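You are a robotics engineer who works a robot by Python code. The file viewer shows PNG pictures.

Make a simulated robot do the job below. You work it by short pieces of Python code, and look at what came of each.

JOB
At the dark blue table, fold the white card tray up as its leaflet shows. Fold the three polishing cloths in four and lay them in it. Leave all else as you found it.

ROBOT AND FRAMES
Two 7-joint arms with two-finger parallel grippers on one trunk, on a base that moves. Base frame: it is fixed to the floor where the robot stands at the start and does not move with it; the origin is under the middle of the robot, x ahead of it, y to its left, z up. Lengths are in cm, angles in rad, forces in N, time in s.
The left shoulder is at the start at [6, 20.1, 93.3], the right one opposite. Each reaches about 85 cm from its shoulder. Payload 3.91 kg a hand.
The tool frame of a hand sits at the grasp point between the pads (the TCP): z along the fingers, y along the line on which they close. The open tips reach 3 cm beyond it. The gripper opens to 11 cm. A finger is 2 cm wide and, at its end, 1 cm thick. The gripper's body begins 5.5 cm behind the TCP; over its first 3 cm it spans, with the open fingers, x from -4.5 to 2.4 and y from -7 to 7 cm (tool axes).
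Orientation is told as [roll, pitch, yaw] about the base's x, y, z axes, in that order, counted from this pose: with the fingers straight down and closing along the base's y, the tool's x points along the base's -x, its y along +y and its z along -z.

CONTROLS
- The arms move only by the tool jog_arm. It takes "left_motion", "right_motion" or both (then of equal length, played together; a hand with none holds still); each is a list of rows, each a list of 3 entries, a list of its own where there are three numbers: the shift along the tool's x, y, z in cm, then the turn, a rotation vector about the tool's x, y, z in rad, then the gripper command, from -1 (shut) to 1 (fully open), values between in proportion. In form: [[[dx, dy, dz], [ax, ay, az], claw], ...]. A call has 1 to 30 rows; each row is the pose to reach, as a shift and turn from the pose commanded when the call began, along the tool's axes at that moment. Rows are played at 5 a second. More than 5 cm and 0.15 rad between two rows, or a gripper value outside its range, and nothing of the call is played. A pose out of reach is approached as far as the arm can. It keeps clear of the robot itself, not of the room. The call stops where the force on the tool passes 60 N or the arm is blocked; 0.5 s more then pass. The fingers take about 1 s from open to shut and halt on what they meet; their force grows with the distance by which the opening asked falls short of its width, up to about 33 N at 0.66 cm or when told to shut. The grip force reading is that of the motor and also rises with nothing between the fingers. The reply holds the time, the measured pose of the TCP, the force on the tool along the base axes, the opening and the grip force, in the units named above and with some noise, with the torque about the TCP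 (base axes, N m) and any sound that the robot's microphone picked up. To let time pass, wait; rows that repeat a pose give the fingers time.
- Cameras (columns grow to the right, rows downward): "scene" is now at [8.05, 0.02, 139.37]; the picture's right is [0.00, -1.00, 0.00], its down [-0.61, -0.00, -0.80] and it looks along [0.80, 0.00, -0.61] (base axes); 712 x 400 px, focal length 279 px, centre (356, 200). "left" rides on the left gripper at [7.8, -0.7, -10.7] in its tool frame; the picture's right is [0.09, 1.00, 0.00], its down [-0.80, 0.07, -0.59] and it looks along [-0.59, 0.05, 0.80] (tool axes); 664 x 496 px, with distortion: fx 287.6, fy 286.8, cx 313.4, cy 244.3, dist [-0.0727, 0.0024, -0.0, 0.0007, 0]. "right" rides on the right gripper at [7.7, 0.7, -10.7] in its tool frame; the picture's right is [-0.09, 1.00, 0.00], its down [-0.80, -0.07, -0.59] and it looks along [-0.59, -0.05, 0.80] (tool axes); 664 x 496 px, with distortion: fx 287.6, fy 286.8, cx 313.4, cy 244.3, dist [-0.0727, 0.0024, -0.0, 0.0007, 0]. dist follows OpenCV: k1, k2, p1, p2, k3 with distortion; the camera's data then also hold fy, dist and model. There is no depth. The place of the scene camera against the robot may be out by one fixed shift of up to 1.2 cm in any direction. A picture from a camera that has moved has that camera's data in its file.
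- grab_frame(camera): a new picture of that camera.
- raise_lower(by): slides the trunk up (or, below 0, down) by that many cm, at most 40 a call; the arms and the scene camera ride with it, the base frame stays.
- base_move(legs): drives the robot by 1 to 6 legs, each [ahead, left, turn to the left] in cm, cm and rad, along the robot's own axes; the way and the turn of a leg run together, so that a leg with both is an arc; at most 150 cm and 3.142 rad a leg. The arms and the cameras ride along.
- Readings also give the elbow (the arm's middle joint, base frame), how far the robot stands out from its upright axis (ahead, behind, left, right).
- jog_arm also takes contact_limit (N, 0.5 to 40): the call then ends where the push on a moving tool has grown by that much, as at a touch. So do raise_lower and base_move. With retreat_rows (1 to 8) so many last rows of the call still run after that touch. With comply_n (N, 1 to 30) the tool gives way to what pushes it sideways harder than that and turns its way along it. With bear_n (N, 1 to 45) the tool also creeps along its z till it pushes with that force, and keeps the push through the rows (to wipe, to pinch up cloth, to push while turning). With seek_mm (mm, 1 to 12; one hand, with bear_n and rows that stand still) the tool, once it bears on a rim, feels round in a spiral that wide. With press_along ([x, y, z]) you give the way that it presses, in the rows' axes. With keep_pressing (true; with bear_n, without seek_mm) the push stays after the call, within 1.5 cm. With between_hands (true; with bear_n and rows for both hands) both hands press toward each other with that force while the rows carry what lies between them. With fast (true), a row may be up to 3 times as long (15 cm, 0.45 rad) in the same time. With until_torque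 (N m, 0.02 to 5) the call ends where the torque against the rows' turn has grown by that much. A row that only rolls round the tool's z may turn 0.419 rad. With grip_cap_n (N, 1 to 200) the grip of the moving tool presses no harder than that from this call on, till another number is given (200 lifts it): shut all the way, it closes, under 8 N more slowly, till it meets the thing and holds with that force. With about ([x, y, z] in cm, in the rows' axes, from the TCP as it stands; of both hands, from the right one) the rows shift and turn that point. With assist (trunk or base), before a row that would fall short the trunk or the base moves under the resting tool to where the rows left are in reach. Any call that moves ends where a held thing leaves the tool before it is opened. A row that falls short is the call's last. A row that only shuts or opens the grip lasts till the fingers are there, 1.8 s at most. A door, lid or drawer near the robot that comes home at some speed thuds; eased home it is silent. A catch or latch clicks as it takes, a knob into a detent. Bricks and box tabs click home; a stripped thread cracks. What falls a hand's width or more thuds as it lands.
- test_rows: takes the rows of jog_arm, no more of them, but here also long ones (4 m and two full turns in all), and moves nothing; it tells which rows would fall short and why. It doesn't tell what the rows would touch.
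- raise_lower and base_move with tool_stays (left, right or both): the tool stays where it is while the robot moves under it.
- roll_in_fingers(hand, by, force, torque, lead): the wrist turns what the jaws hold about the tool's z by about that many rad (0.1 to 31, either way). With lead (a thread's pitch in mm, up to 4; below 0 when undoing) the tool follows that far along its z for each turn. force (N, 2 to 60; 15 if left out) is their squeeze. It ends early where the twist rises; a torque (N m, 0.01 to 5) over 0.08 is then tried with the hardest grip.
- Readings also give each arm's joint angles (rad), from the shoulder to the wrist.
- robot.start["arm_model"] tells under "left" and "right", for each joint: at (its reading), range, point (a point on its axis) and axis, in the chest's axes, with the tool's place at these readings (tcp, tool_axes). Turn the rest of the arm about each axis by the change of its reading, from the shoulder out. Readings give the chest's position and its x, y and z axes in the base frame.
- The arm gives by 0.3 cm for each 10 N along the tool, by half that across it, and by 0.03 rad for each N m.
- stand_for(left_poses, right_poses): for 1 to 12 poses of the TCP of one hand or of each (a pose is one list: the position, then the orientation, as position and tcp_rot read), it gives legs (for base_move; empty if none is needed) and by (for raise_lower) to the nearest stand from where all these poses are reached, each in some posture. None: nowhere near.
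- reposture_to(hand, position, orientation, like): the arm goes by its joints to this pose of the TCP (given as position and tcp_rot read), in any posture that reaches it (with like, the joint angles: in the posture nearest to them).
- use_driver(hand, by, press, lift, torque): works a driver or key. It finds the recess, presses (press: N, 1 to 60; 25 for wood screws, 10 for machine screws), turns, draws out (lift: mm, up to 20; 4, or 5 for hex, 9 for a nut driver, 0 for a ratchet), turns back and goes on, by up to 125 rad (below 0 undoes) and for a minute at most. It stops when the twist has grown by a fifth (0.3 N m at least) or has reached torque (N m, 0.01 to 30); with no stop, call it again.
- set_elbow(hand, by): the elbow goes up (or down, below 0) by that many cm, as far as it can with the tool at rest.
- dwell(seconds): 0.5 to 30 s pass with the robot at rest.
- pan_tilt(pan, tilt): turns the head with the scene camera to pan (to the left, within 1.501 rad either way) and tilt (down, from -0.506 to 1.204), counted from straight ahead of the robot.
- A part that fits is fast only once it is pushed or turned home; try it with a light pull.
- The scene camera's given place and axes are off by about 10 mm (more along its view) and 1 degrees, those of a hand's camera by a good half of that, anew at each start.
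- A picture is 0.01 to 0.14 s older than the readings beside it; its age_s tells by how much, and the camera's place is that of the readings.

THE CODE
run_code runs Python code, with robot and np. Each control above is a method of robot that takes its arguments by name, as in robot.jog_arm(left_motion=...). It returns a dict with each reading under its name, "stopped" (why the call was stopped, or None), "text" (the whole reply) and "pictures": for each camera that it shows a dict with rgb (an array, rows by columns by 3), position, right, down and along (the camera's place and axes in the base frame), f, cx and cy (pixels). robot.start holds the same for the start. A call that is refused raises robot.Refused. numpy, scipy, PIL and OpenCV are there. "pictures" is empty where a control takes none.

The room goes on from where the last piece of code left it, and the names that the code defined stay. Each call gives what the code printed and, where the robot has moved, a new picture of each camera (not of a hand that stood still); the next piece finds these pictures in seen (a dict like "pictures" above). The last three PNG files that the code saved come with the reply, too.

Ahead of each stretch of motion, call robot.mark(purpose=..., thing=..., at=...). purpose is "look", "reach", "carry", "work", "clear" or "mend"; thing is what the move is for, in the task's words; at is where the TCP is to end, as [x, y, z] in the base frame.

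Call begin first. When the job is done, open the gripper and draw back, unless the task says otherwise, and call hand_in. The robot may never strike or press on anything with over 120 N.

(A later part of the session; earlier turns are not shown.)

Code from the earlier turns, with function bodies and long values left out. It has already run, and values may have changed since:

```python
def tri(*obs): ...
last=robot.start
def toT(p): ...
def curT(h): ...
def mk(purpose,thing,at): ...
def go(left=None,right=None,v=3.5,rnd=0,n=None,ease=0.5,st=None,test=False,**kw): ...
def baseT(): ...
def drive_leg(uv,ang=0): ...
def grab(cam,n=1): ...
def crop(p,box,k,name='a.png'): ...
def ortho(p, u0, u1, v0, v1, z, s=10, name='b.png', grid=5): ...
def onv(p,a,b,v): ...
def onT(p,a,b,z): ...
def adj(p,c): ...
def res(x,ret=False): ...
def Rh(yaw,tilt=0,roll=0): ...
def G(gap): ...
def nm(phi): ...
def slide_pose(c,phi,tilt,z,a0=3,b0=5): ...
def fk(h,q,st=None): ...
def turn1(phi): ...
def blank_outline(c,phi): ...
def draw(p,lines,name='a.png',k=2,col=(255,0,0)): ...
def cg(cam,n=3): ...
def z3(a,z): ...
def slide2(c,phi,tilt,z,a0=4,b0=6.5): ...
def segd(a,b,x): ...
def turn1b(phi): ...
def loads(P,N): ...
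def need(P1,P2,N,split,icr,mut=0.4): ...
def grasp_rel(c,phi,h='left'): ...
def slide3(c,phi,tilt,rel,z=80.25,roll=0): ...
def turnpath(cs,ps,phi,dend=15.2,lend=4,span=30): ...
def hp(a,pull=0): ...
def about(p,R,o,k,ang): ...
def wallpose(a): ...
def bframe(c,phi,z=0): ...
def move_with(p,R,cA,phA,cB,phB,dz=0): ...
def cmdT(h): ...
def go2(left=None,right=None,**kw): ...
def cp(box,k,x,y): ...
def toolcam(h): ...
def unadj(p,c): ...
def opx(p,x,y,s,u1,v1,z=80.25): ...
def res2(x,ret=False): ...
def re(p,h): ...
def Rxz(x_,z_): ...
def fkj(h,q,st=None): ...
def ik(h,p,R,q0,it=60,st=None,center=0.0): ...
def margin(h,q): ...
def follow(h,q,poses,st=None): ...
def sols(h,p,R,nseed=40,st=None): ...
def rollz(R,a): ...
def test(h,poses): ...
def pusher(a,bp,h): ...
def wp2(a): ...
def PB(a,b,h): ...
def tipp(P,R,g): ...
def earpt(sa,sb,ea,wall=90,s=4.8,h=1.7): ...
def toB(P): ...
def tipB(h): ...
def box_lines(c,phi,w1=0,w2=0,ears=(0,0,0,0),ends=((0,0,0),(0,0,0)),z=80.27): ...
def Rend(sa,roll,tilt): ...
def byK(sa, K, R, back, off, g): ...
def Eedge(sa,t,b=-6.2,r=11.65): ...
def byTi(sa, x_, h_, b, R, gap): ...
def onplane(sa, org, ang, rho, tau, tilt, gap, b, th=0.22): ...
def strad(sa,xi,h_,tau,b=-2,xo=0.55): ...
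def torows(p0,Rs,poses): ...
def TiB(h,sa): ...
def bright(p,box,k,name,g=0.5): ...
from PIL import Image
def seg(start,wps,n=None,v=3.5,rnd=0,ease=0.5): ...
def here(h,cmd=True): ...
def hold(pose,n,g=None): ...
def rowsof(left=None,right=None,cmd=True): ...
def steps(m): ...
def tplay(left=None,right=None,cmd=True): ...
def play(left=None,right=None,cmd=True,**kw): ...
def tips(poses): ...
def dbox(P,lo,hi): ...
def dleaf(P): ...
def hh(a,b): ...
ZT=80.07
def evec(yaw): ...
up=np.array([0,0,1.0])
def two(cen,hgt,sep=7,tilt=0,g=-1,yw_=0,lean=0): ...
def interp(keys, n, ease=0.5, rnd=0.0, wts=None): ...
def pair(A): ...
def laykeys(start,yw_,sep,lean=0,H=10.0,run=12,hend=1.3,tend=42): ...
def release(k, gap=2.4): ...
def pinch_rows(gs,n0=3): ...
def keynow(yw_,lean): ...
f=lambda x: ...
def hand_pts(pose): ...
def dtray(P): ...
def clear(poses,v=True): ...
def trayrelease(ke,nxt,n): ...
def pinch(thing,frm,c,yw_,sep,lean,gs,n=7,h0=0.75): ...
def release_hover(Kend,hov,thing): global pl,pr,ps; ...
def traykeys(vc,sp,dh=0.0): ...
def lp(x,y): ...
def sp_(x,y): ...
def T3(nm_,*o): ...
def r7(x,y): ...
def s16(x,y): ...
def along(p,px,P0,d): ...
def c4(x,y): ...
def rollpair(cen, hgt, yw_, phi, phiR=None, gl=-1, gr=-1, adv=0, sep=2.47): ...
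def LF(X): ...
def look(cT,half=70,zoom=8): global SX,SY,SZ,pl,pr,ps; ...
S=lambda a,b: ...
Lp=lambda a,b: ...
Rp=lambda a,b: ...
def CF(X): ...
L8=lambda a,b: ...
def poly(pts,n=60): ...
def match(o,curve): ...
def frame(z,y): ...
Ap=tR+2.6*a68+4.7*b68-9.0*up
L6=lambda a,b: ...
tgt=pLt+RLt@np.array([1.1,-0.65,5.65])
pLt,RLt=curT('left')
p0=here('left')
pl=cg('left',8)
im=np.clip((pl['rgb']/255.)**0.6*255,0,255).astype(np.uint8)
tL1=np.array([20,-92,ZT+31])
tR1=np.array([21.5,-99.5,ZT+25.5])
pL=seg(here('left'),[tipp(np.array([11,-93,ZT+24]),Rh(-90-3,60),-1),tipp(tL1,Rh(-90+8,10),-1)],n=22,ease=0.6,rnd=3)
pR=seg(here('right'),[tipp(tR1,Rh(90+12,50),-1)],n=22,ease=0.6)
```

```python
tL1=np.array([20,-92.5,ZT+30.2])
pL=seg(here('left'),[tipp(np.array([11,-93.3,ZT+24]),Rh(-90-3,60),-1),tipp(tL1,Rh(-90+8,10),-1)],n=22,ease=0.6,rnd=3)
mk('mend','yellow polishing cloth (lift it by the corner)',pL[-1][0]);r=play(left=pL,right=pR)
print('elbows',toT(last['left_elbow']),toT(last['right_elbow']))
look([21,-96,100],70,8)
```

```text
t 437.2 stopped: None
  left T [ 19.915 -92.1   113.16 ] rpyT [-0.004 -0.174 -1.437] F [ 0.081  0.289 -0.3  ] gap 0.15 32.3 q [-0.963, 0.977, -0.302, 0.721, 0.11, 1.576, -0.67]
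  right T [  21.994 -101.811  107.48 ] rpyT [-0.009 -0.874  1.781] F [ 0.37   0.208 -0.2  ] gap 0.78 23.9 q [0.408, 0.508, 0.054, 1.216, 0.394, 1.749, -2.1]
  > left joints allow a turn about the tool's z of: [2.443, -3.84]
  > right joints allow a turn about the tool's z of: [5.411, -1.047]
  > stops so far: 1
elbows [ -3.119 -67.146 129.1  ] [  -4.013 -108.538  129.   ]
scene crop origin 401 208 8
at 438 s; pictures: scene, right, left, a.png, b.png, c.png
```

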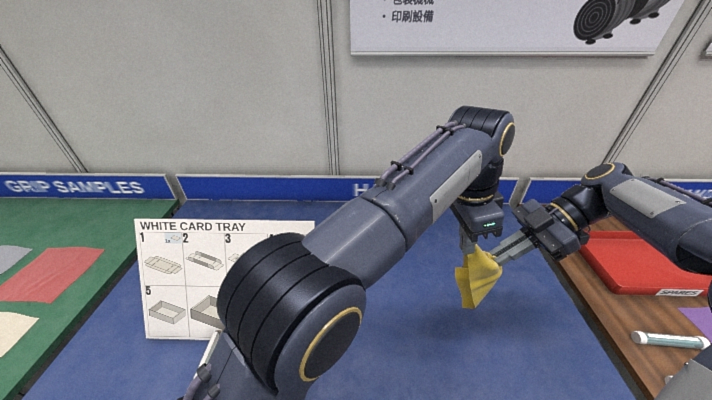

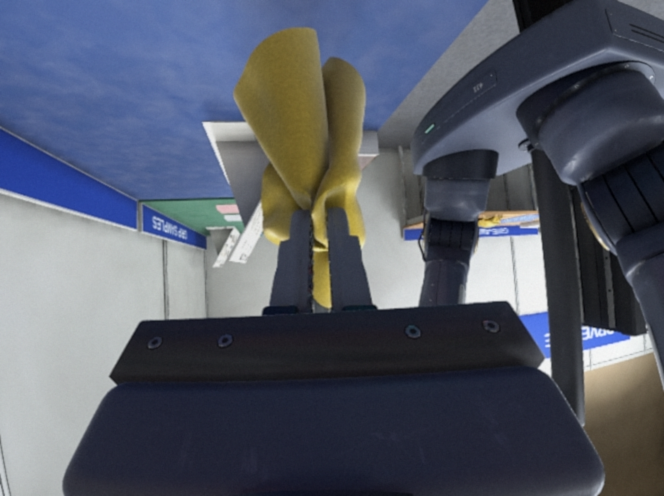

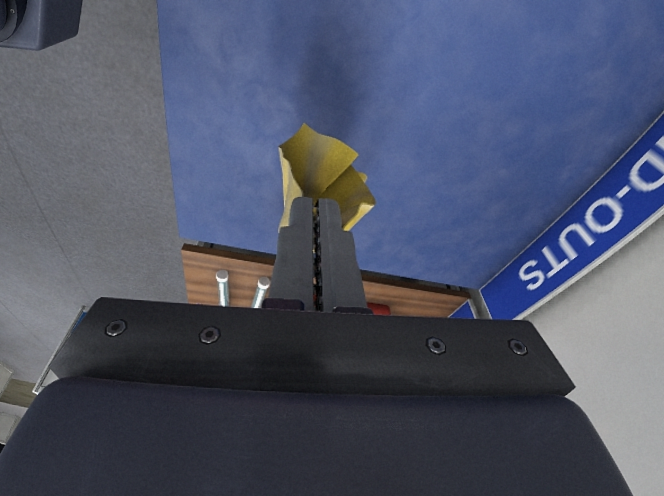

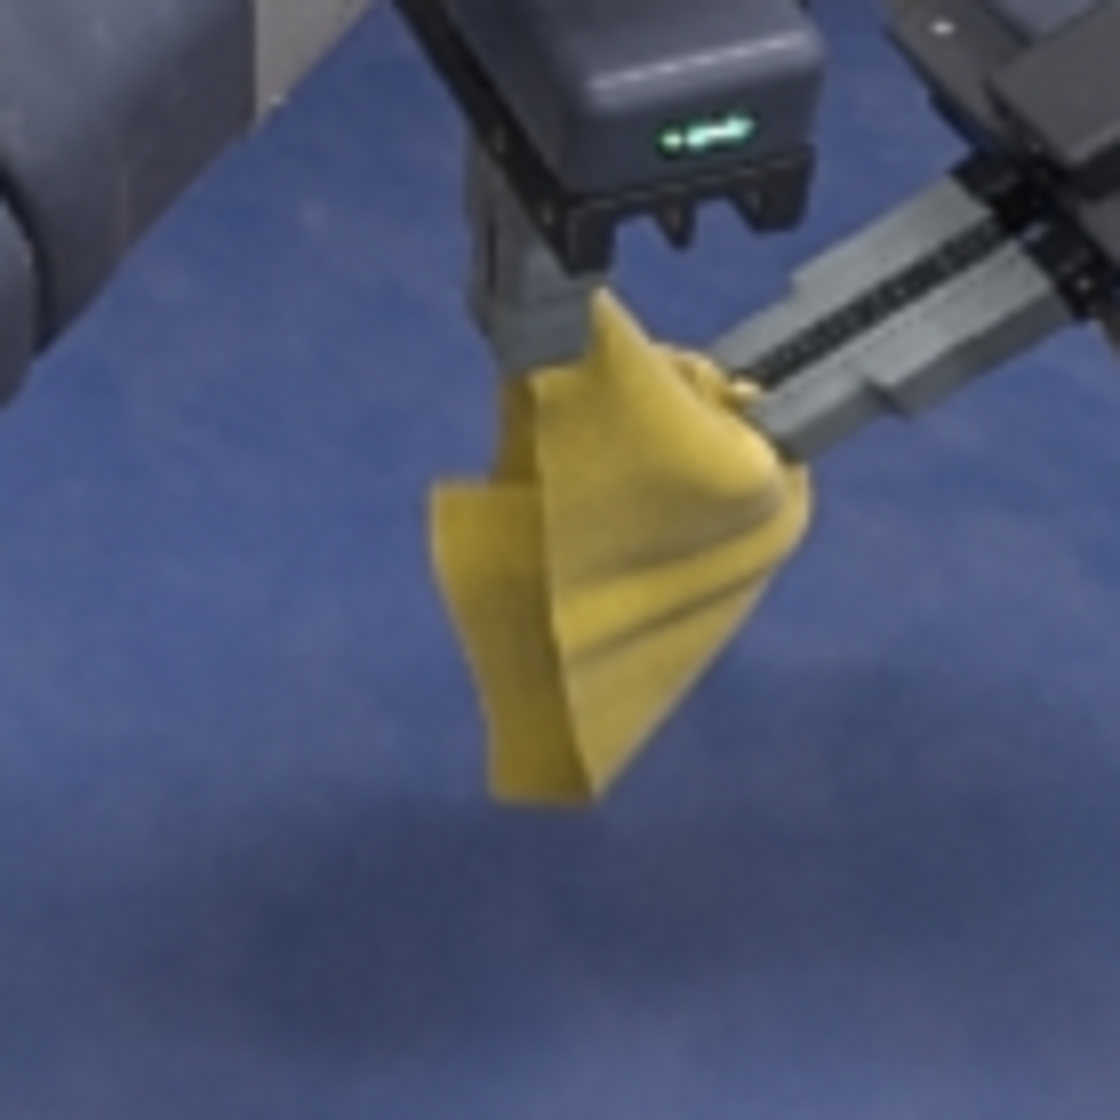

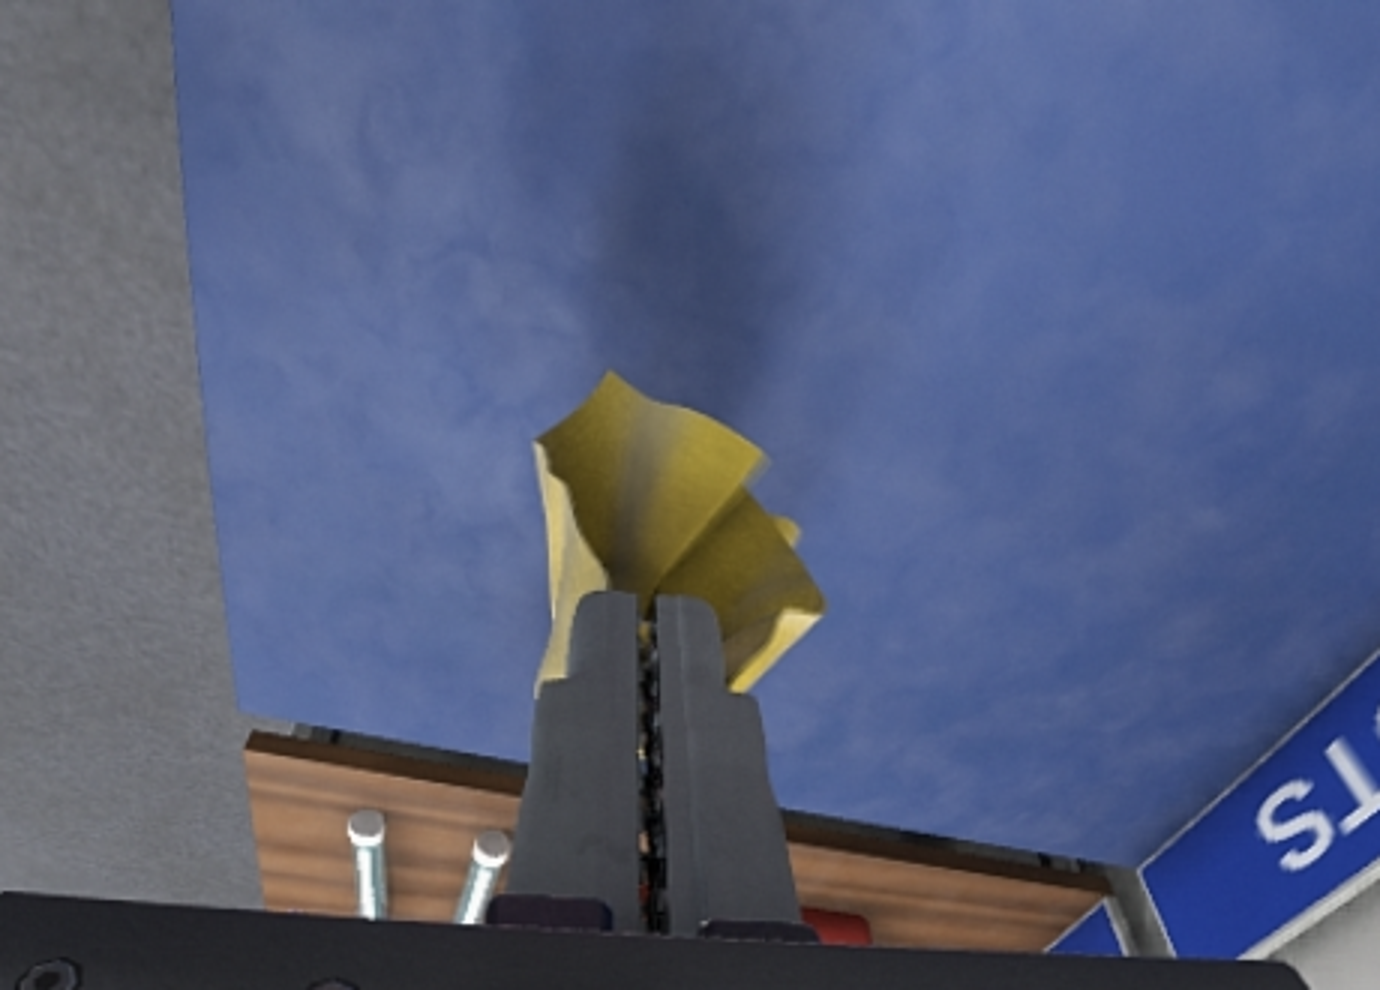

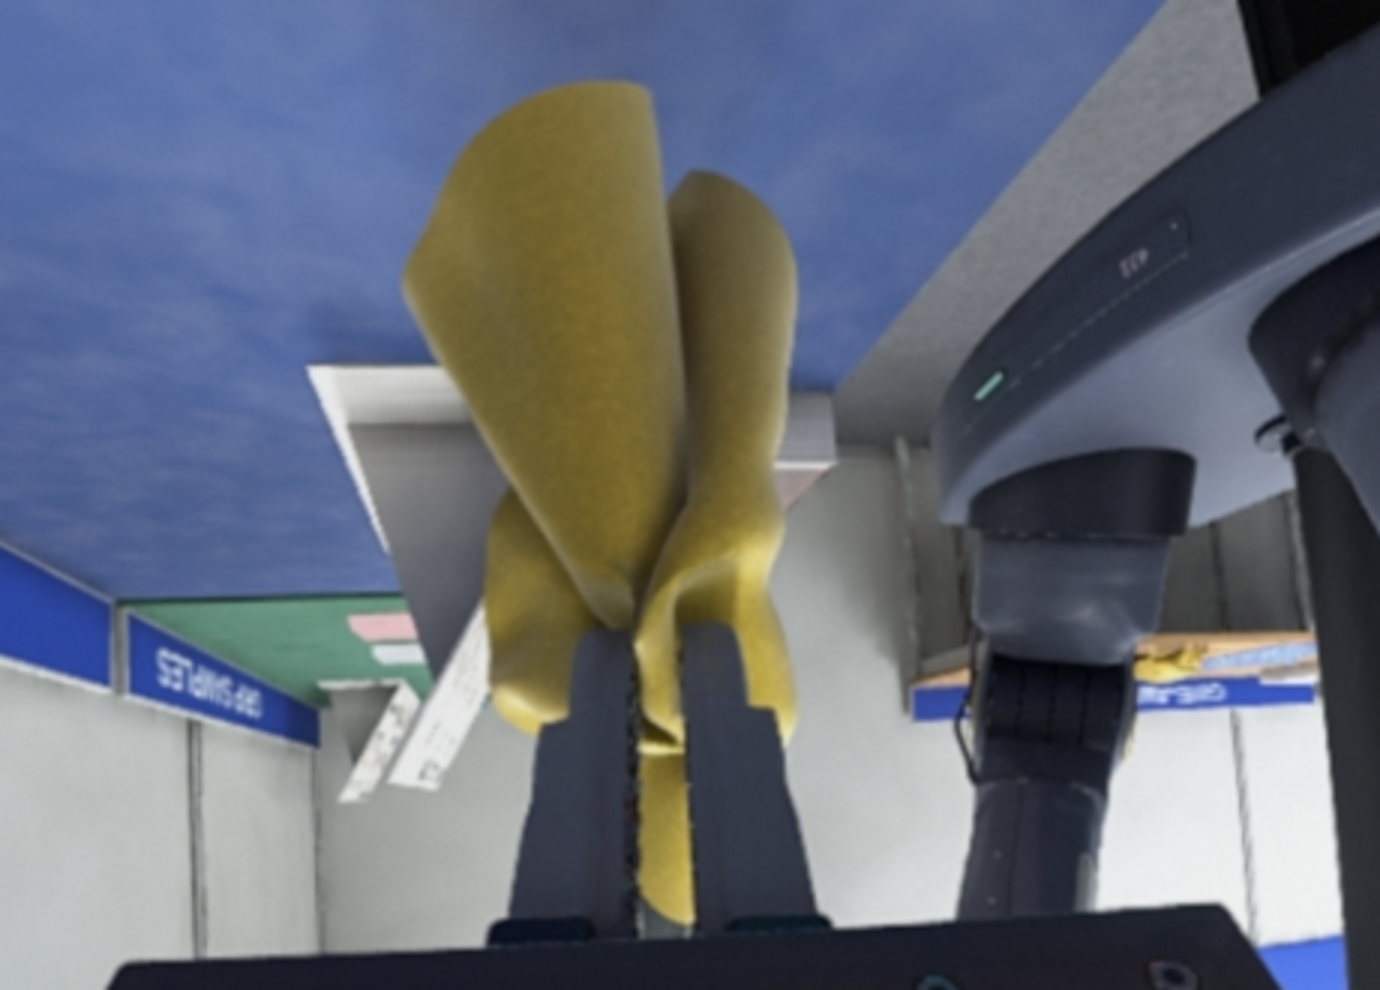

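```python
tL2=np.array([14,-85,ZT+37.5]);tR2=np.array([14.7,-89,ZT+28.6]);tR3=np.array([15,-98,ZT+19])
pL=seg(here('left'),[tipp(tL2,Rh(-90,15),-1)],n=14,ease=0.8)
pR=seg(here('right'),[tipp(tR2,Rh(90+3,66),-1)],n=14,ease=0.8)
Re=pR[-1];pR+=hold(Re,2,G(3.0))
pR+=seg((Re[0],Re[1],G(3.0)),[(Re[0]-4*Re[1][:,2]-1.5*up,Re[1],G(3.5)),tipp(tR3,Rh(90,76),G(3.5))],n=13,ease=0.7,rnd=1.5)
pL=pL+[pL[-1]]*(len(pR)-len(pL))
clear(pL);clear(pR);print('hand-hand',np.round([hh(a,b) for a,b in zip(pL,pR)],1))
print('tip dist',np.round([np.linalg.norm(a[0]+2.5*a[1][:,2]-b[0]-2.5*b[1][:,2]) for a,b in zip(pL,pR)],1))
print('right wrist',pR[-1][0]-20.5*pR[-1][1][:,2])
if tplay(left=pL,right=pR):
    mk('mend','yellow polishing cloth (let it hang from one corner)',pR[-1][0]);r=play(left=pL,right=pR,)
    print('elbows',toT(last['left_elbow']),toT(last['right_elbow']))
```

```text
body-table 38.2  fingers-table 30.1  leaflet 26.3  tray 40.1 [0 0 2 7]
body-table 12.8  fingers-table 18.0  leaflet 30.2  tray 37.4 [28 28 14 14]
hand-hand [ 6.8  6.8  6.8  6.9  7.   7.1  7.3  7.6  7.8  8.   8.2  8.4  8.5  8.6  8.6  8.6  8.8  9.1  9.7 10.5 11.8 13.3 14.9 16.4 17.8 19.1 20.1 20.9 21.3]
tip dist [ 9.   9.   9.   9.   9.1  9.2  9.3  9.4  9.6  9.8 10.  10.1 10.2 10.3 10.3 10.3 10.5 10.9 11.5 12.5 13.8 15.3 16.8 18.3 19.7 21.  22.  22.8 23.3]
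right wrist [  15.    -120.802  104.755]
{'left_motion': (29, np.float64(1.27), np.float64(0.016)), 'right_motion': (29, np.float64(1.64), np.float64(0.033))}
every row is in reach
t 445.7 stopped: None
  left T [ 14.034 -84.213 120.56 ] rpyT [-0.    -0.257 -1.565] F [ 0.262 -0.177 -0.4  ] gap 0.15 33.4 q [-1.019, 0.614, -0.307, 1.047, 0.106, 1.564, -0.812]
  right T [  14.955 -100.878   99.81 ] rpyT [ 0.002 -1.325  1.574] F [0.547 0.47  0.1  ] gap 3.49 0.0 q [0.675, 0.539, 0.028, 1.644, 0.707, 1.655, -2.426]
  > left joints allow a turn about the tool's z of: [2.443, -4.189]
  > right joints allow a turn about the tool's z of: [5.585, -0.698]
  > stops so far: 1
elbows [ -9.005 -58.125 135.2  ] [  -5.53  -112.474  127.1  ]
at 446 s; pictures: scene, right, left
```

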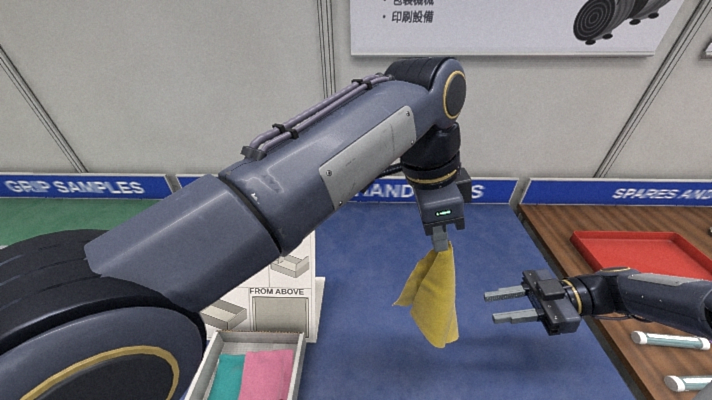

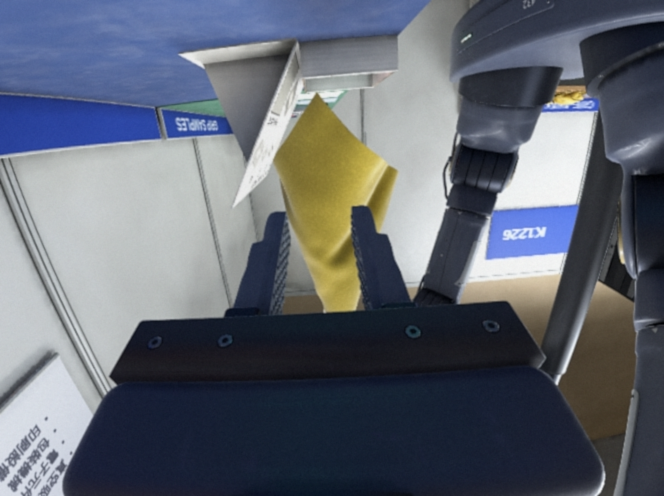

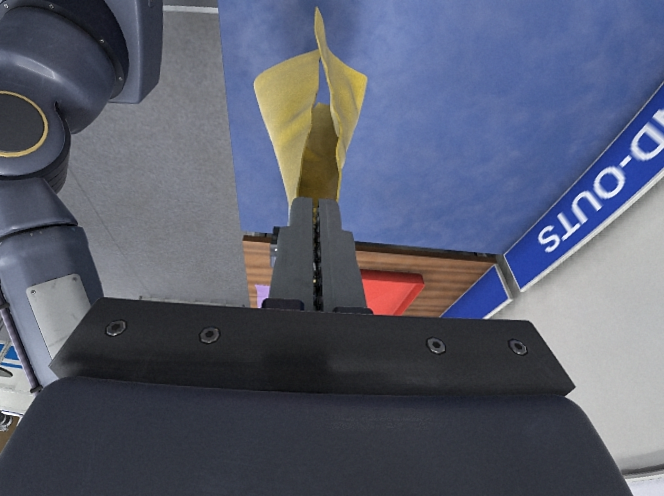

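```python
look([14,-86,102],70,8)
```

```text
scene crop origin 362 233 8
at 449 s; pictures: a.png, b.png, c.png
```

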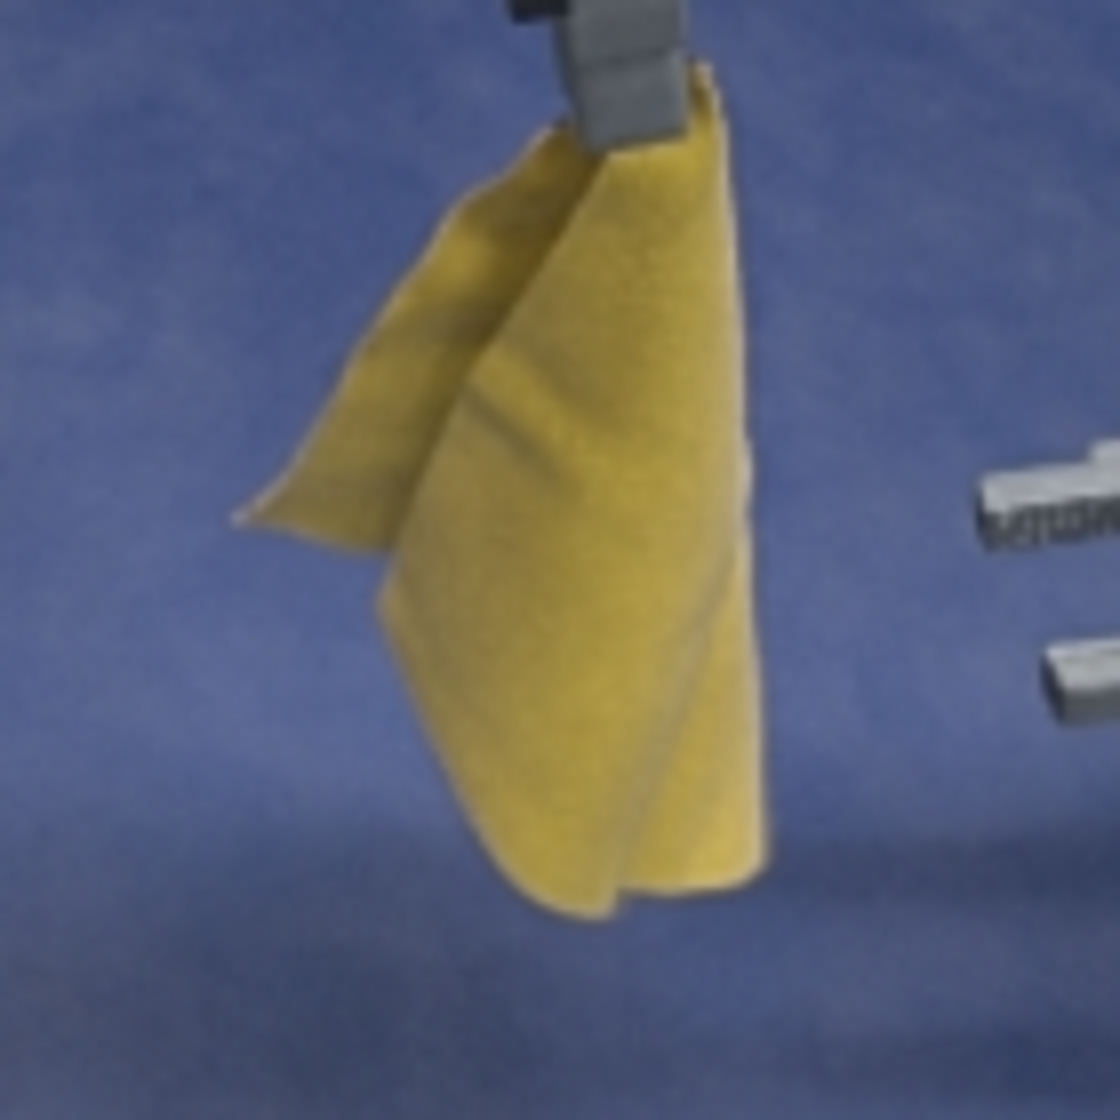

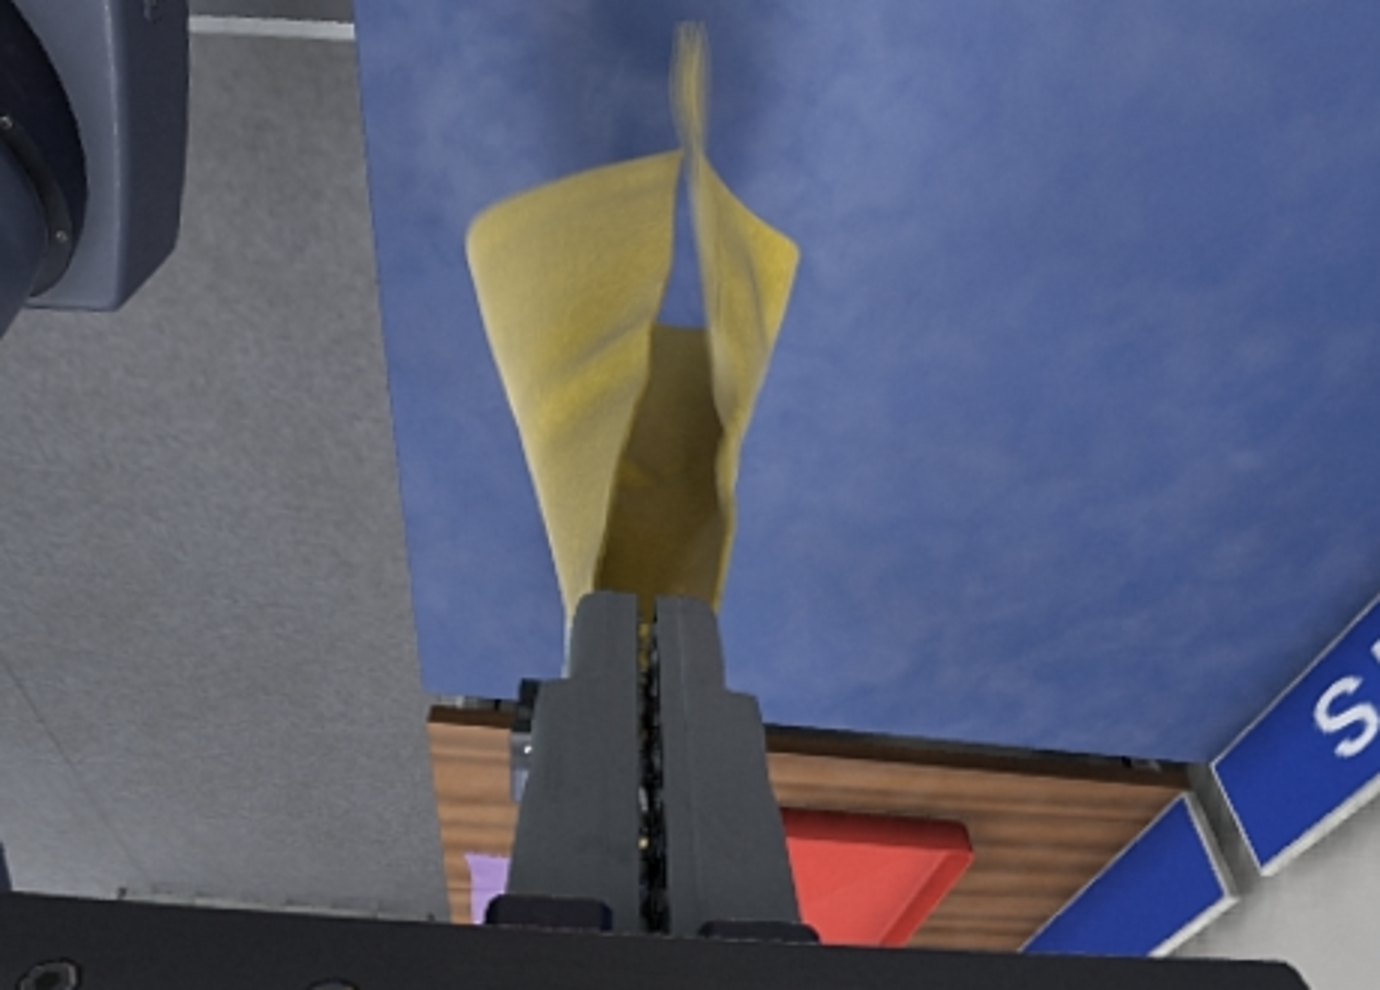

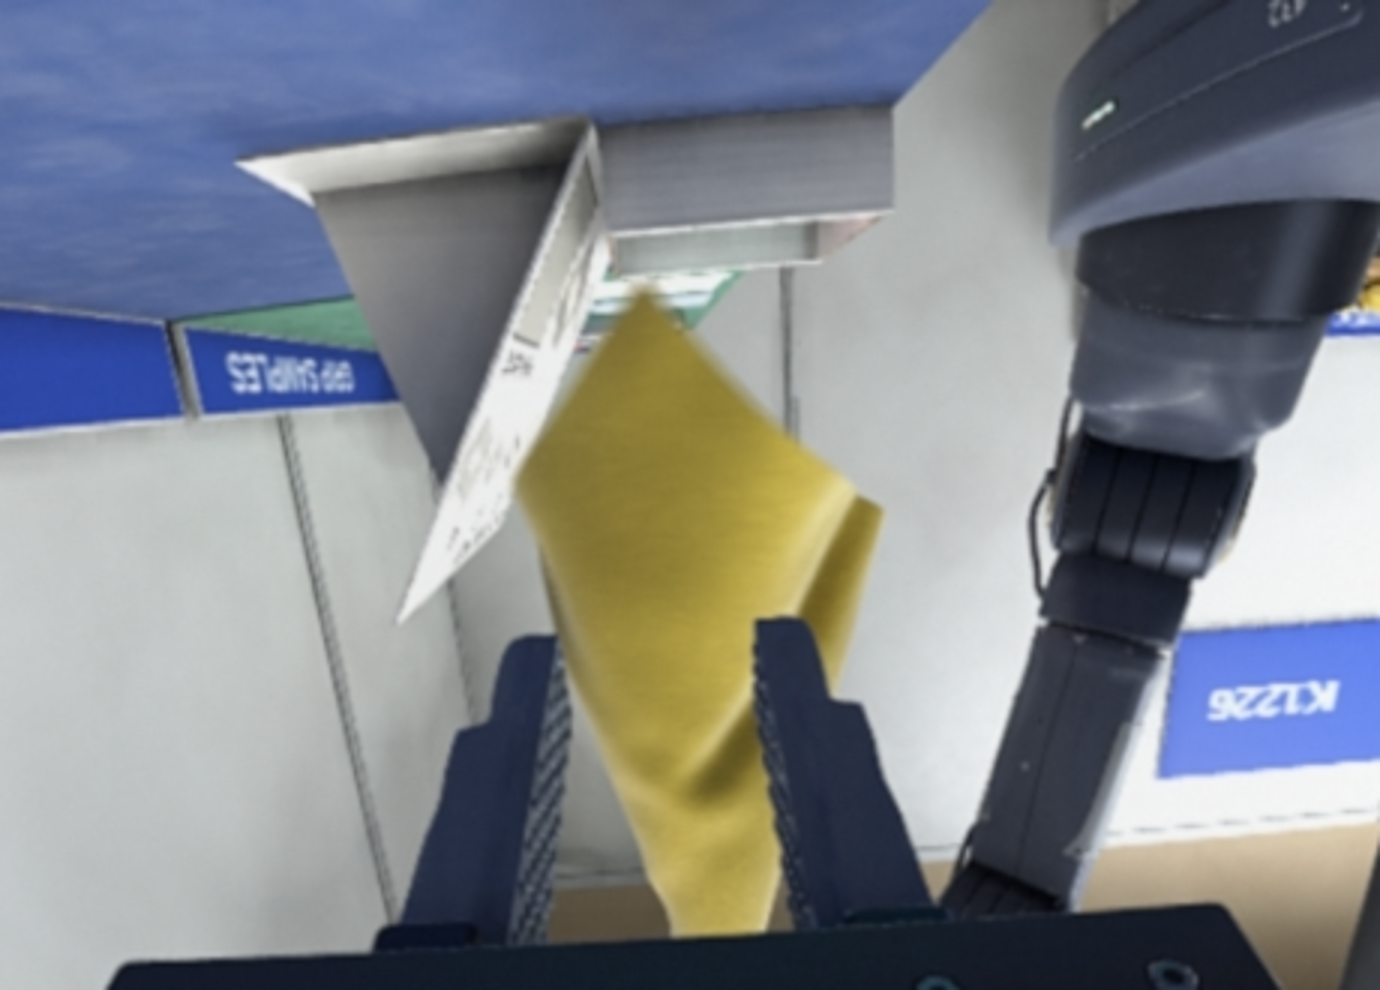

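```python
pLt,RLt=curT('left');tipL=pLt+3*RLt[:,2]
B=T3('B',S(235,520),Lp(690,22));B2=T3("B'",S(380,600),Lp(683,150));print('rel',B-tipL,B2-tipL,np.linalg.norm(B-tipL))
X=T3('far cone',Lp(800,250),Rp(518,485));print(X-tipL)
X=T3('near cone',Lp(468,235),Rp(883,510),S(610,915));print(X-tipL)
for pos in((8,-83),(10,-85)):
  for yw_ in(-120,-130,-140):
    a=tipp(np.array([*pos,ZT+37]),Rh(-90+yw_,0),-1)
    pL=seg(here('left'),[a],n=20)
    print(pos,yw_,robot.test_rows(**rowsof(pL,None))['text'][:150])
for yw_ in(15,25,35,45):
    b=tipp(np.array([14,-90,ZT+19]),Rh(90+yw_,78),G(3.5));print(yw_,robot.test_rows(**rowsof(None,[b]))['text'][:150])
```

```text
B [ 14.301 -78.387 103.662] [0.17, 0.17]
B' [ 14.652 -82.19   99.817] [0.18, 0.18]
rel [  0.262   6.588 -13.997] [  0.614   2.785 -17.841] 15.471911300966369
far cone [ 19.241 -85.96   96.637] [0.05, 0.05]
[  5.202  -0.985 -21.022]
near cone [  7.935 -86.152  98.248] [0.17, 0.06, 0.13]
[ -6.104  -1.177 -19.411]
(8, -83) -120 every row is in reach
(8, -83) -130 every row is in reach
(8, -83) -140 every row is in reach
(10, -85) -120 every row is in reach
(10, -85) -130 every row is in reach
(10, -85) -140 every row is in reach
15 every row is in reach
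25 every row is in reach
35 every row is in reach
45 every row is in reach
at 449 s; pictures: scene
```

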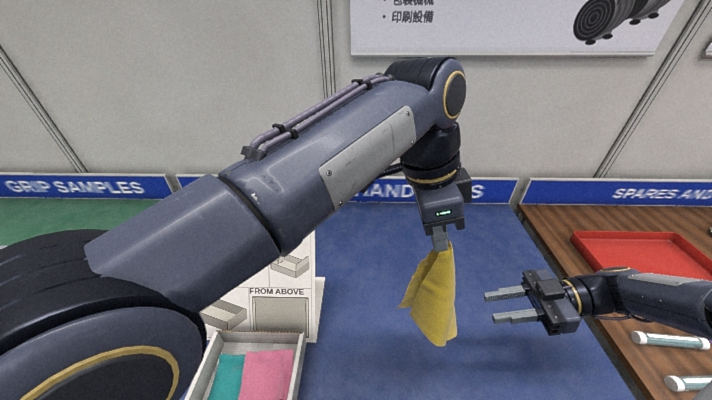

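```python
tL3=np.array([10,-85,ZT+37]);Bp=tL3+np.array([4.6,-4.6,-14.8])
RB=Rh(90+35,80)
pL=seg(here('left'),[tipp(tL3,Rh(-90-130,3),-1)],n=26,ease=0.6)
pR=seg(here('right'),[tipp(Bp-7*RB[:,2]+0.5*up,RB,G(3.5))],n=26,ease=0.8)
clear(pL);clear(pR);print('hand-hand',min(hh(a,b) for a,b in zip(pL,pR)),'right wrist',pR[-1][0]-20.5*RB[:,2])
if tplay(left=pL,right=pR):
    mk('mend','yellow polishing cloth (take its next corner)',pR[-1][0]);r=play(left=pL,right=pR,grip_cap_n=200)
    print('elbows',toT(last['left_elbow']),toT(last['right_elbow']))
```

```text
body-table 44.8  fingers-table 36.9  leaflet 27.6  tray 40.0 [10 25  5 25]
body-table 12.9  fingers-table 18.1  leaflet 32.8  tray 39.0 [ 0  0 25 25]
hand-hand 16.932130576355494 right wrist [  31.828 -114.205  108.066]
{'left_motion': (26, np.float64(0.21), np.float64(0.118)), 'right_motion': (26, np.float64(0.43), np.float64(0.034))}
every row is in reach
t 454.8 stopped: None
  left T [ 10.12 -85.1  120.09] rpyT [ 0.    -0.051  2.441] F [ 0.605 -0.065 -0.3  ] gap 0.15 33.0 q [-0.918, 0.721, 0.133, 0.92, -0.257, 1.85, -2.831]
  right T [ 20.236 -97.704 104.55 ] rpyT [ 0.023 -1.393  2.156] F [-0.154  0.562 -0.3  ] gap 3.49 0.0 q [0.867, 1.138, 1.25, 1.103, -0.023, 2.007, -1.667]
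  > left joints allow a turn about the tool's z of: [0.175, -6.283]
  > right joints allow a turn about the tool's z of: [4.712, -1.222]
  > stops so far: 1
elbows [ -5.562 -59.92  133.4  ] [   0.81 -119.13  108.8 ]
at 455 s; pictures: scene, right, left
```

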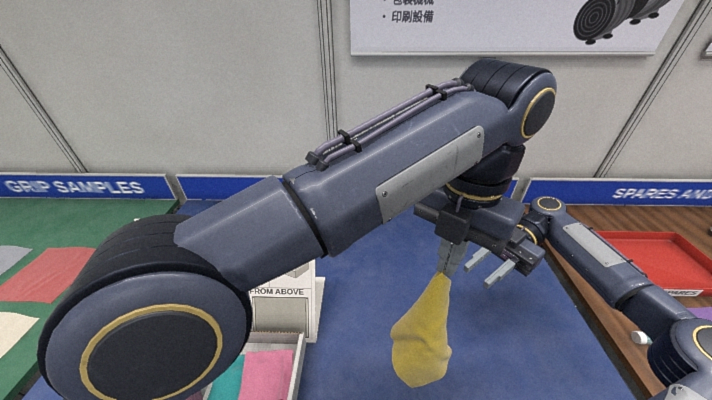

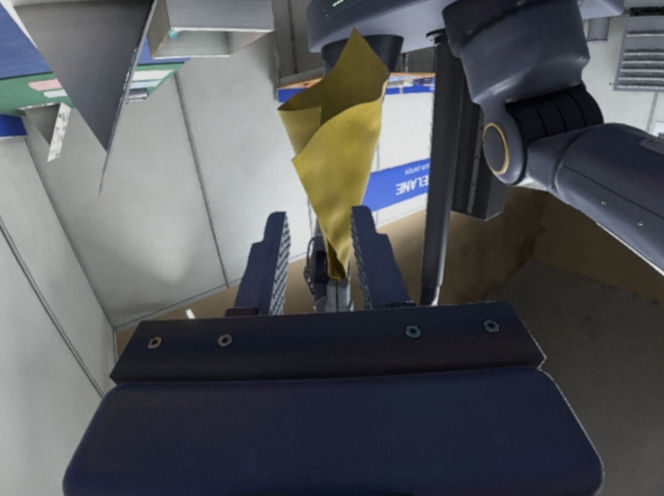

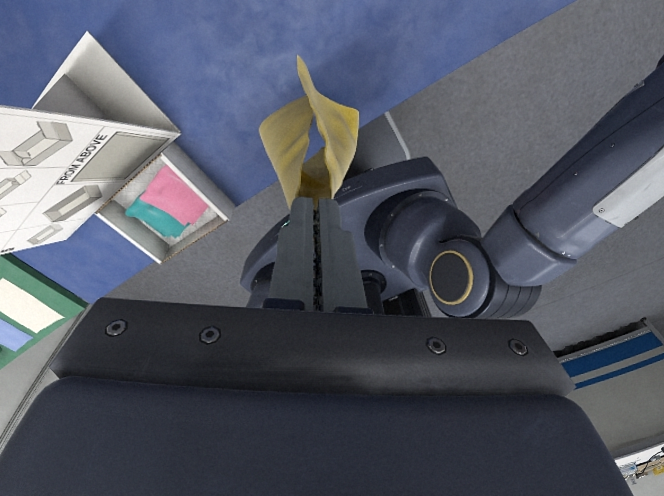

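```python
look(Bp,70,8)
```

```text
scene crop origin 381 230 8
at 455 s; pictures: a.png, b.png, c.png
```

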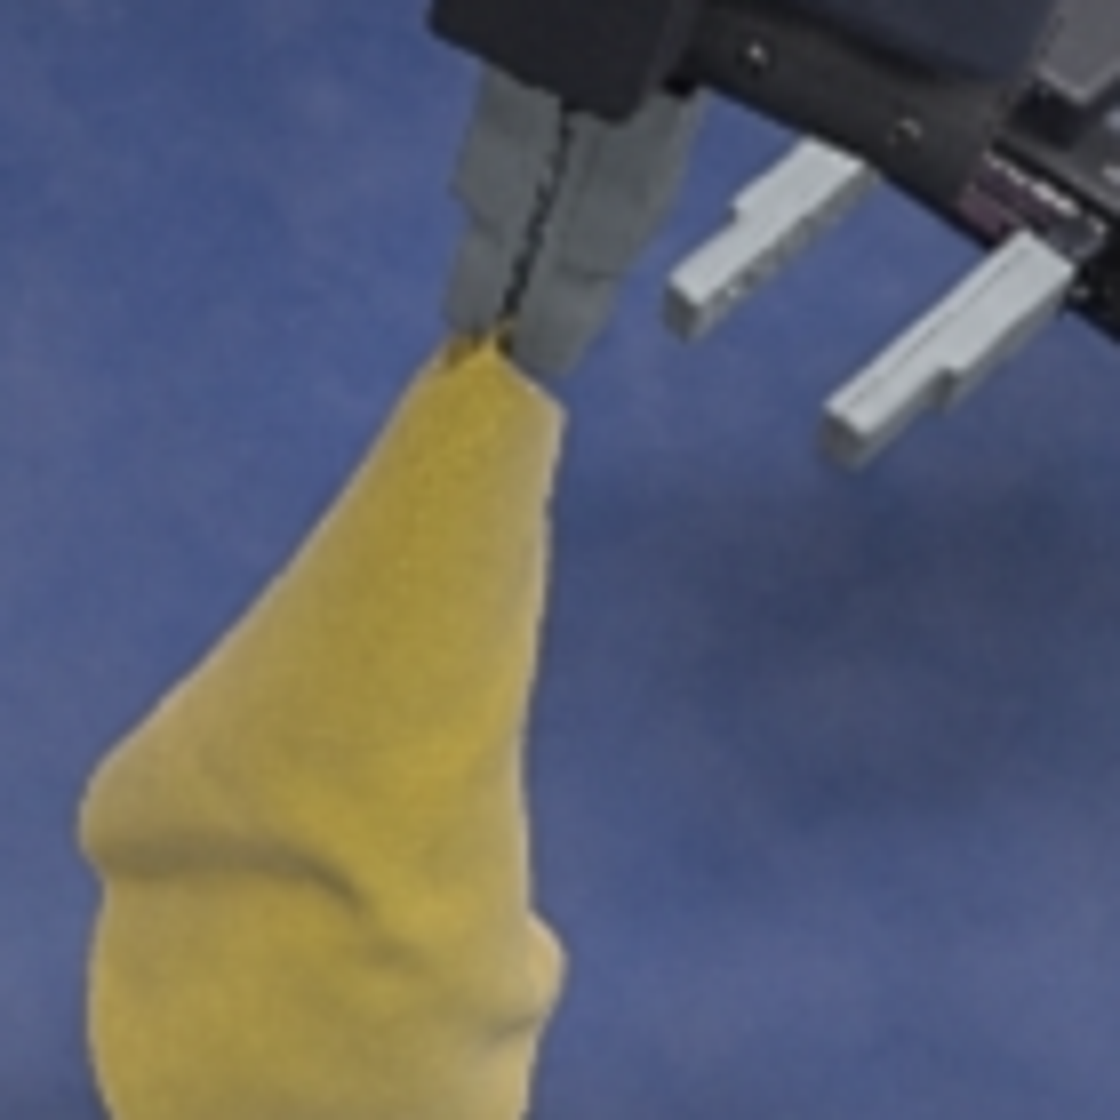

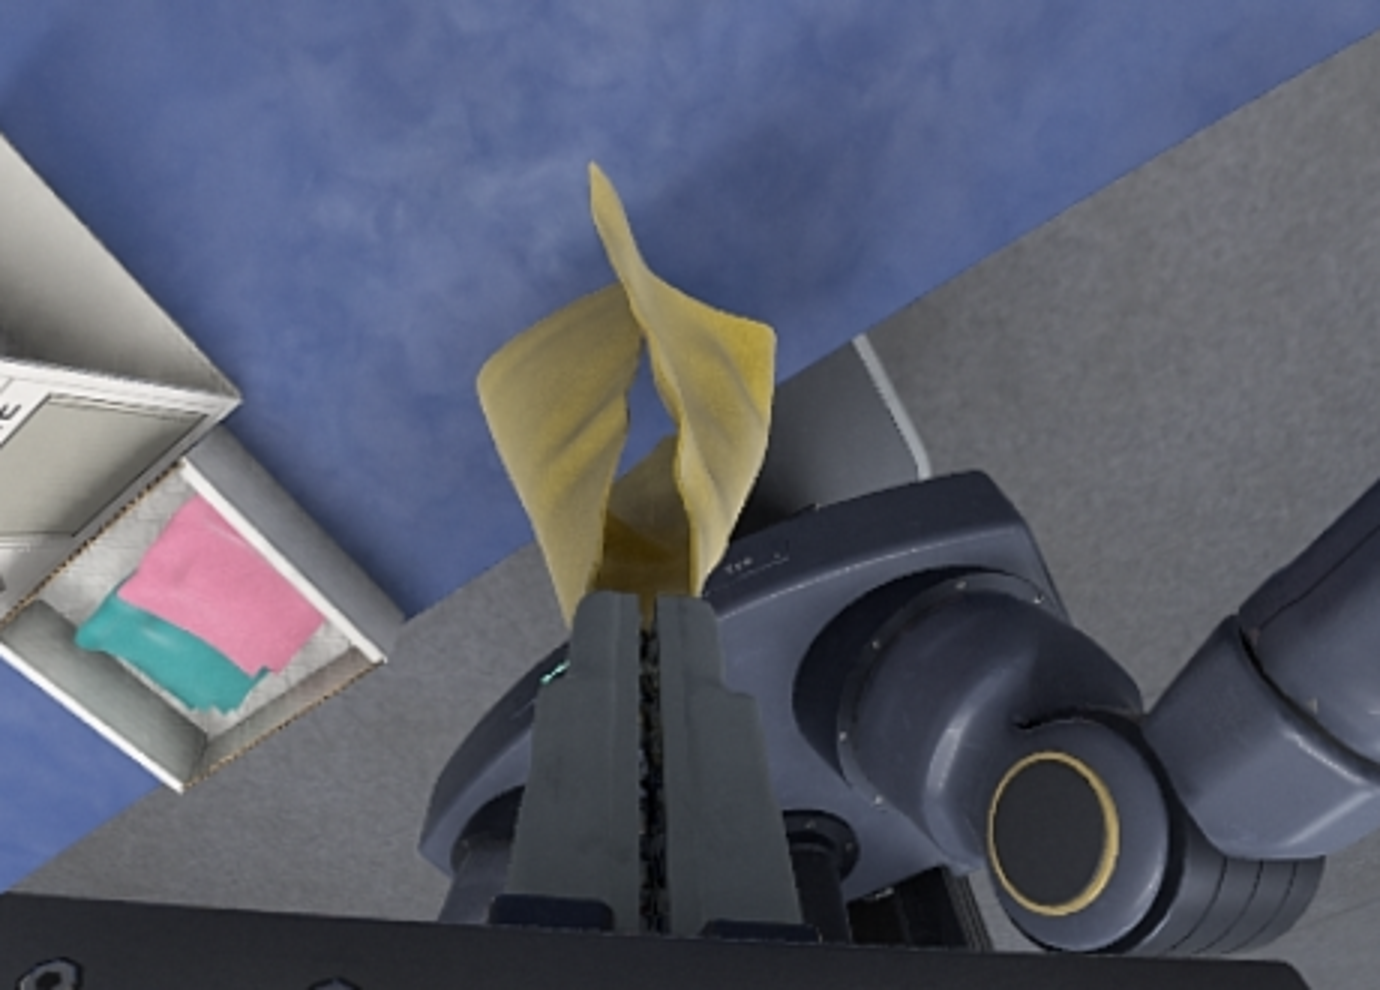

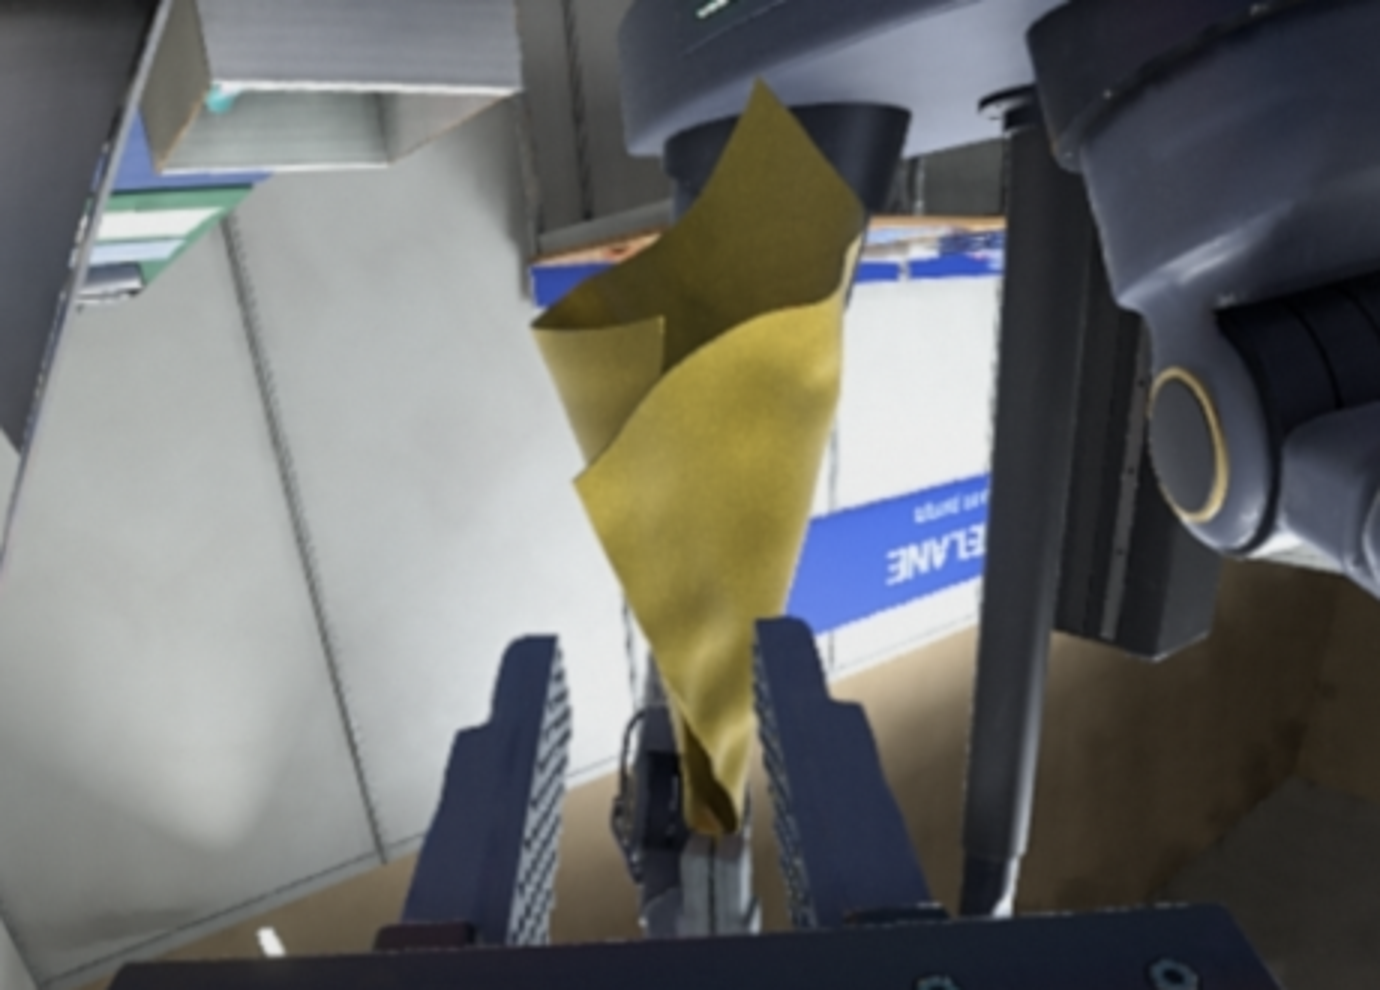

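```python
pRt,RRt=curT('right')
def RF(X): return np.round((X-pRt)@RRt,1)
B=T3('B',Lp(593,163),Rp(575,482));print(RF(B))
print(RF(T3("B'",Lp(628,285),Rp(663,316))))
def match2(o,curve,F):
    b=min((tri(o,F(*q)) for q in curve),key=lambda x:max(x[1]));return toT(b[0]),b[1]
lt=poly([(593,163),(625,215),(650,268),(700,300),(775,330)],100);ls=poly([(593,163),(593,215),(625,290),(655,380),(678,440),(680,480),(695,590)],150)
for q in[(612,440),(650,392),(700,345),(760,315)]: X,e=match2(Rp(*q),lt,Lp);print('t',X,RF(X),e)
for q in[(595,530),(620,580),(645,640),(670,695)]: X,e=match2(Rp(*q),ls,Lp);print('s',X,RF(X),e)
```

```text
B [ 15.614 -87.316 101.792] [0.08, 0.08]
[ 0.7 -2.1 11.5]
B' [ 11.653 -85.898  97.928] [0.32, 0.32]
[ 3.9  0.3 15.5]
t [ 14.121 -87.152 100.924] [ 1.4 -1.  12.6] [0.01, 0.01]
t [ 12.583 -86.875  99.864] [ 2.3  0.1 13.9] [0.0, 0.0]
t [ 11.011 -87.199  98.782] [ 3.2  1.5 14.7] [0.02, 0.02]
t [  9.436 -87.98   98.146] [ 3.8  3.3 15.1] [0.01, 0.01]
s [ 14.71  -86.671 103.364] [-1.  -1.8 12.2] [0.0, 0.0]
s [ 14.082 -86.714 104.987] [-2.7 -1.2 12.3] [0.0, 0.0]
s [ 13.46  -86.802 107.039] [-4.7 -0.7 12.2] [0.0, 0.0]
s [ 12.724 -86.808 109.145] [-6.9 -0.  12.2] [0.01, 0.01]
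at 455 s; pictures: none, as the robot has not moved
```

```python
nB=np.cross([-0.86,0.09,-0.5],[-0.45,0.15,0.88]);nB/=np.linalg.norm(nB);print(nB)
ds=np.array([-0.45,0.15,0.88])
for yw_,ln in((45,80),(55,70),(60,62),(65,55),(70,50),(75,45),(80,40),(85,35)):
    z=Rh(90+yw_,ln)[:,2];Rb=frame(z,-nB)
    res=[]
    for back in(4,-1.6):
        b=tipp(B-back*z,Rb,G(3.5));t=robot.test_rows(**rowsof(None,[b]))['text'];res.append('ok' if 'every row' in t else t[t.find('short by'):t.find('short by')+32])
    print(yw_,ln,'out of plane %.0f'%np.degrees(np.arcsin(z@nB)),'angle to s-edge %.0f'%np.degrees(np.arccos(z@ds)),res,'hh %.1f'%hh(here('left'),b),np.round(Rb[:,1],2),np.round(RRt[:,1],2))
```

```text
[ 0.155  0.984 -0.089]
45 80 out of plane 36 angle to s-edge 75 ['short by 5.0 cm and 0.157 rad; t', 'ok'] hh 14.3 [-0.7  -0.71 -0.02] [-0.82 -0.57  0.  ]
55 70 out of plane 26 angle to s-edge 83 ['short by 6.7 cm and 0.419 rad; n', 'ok'] hh 13.1 [-0.55 -0.83 -0.07] [-0.82 -0.57  0.  ]
60 62 out of plane 21 angle to s-edge 90 ['short by 6.7 cm and 0.541 rad; t', 'ok'] hh 11.9 [-0.46 -0.88 -0.08] [-0.82 -0.57  0.  ]
65 55 out of plane 16 angle to s-edge 97 ['short by 8.1 cm and 0.716 rad; t', 'short by 10.6 cm and 0.698 rad; '] hh 10.9 [-0.37 -0.92 -0.07] [-0.82 -0.57  0.  ]
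70 50 out of plane 12 angle to s-edge 102 ['short by 8.8 cm and 0.82 rad; th', 'short by 10.8 cm and 0.82 rad; a'] hh 10.2 [-0.31 -0.95 -0.04] [-0.82 -0.57  0.  ]
75 45 out of plane 8 angle to s-edge 107 ['short by 9.4 cm and 0.925 rad; t', 'short by 9.9 cm and 0.855 rad; a'] hh 9.6 [-0.25 -0.97 -0.01] [-0.82 -0.57  0.  ]
80 40 out of plane 5 angle to s-edge 112 ['short by 9.5 cm and 0.977 rad; t', 'short by 11.0 cm and 1.012 rad; '] hh 8.9 [-0.21 -0.98  0.03] [-0.82 -0.57  0.  ]
85 35 out of plane 2 angle to s-edge 117 ['short by 10.5 cm and 1.117 rad; ', 'short by 11.1 cm and 1.117 rad; '] hh 7.9 [-0.17 -0.98  0.06] [-0.82 -0.57  0.  ]
at 455 s; pictures: scene
```

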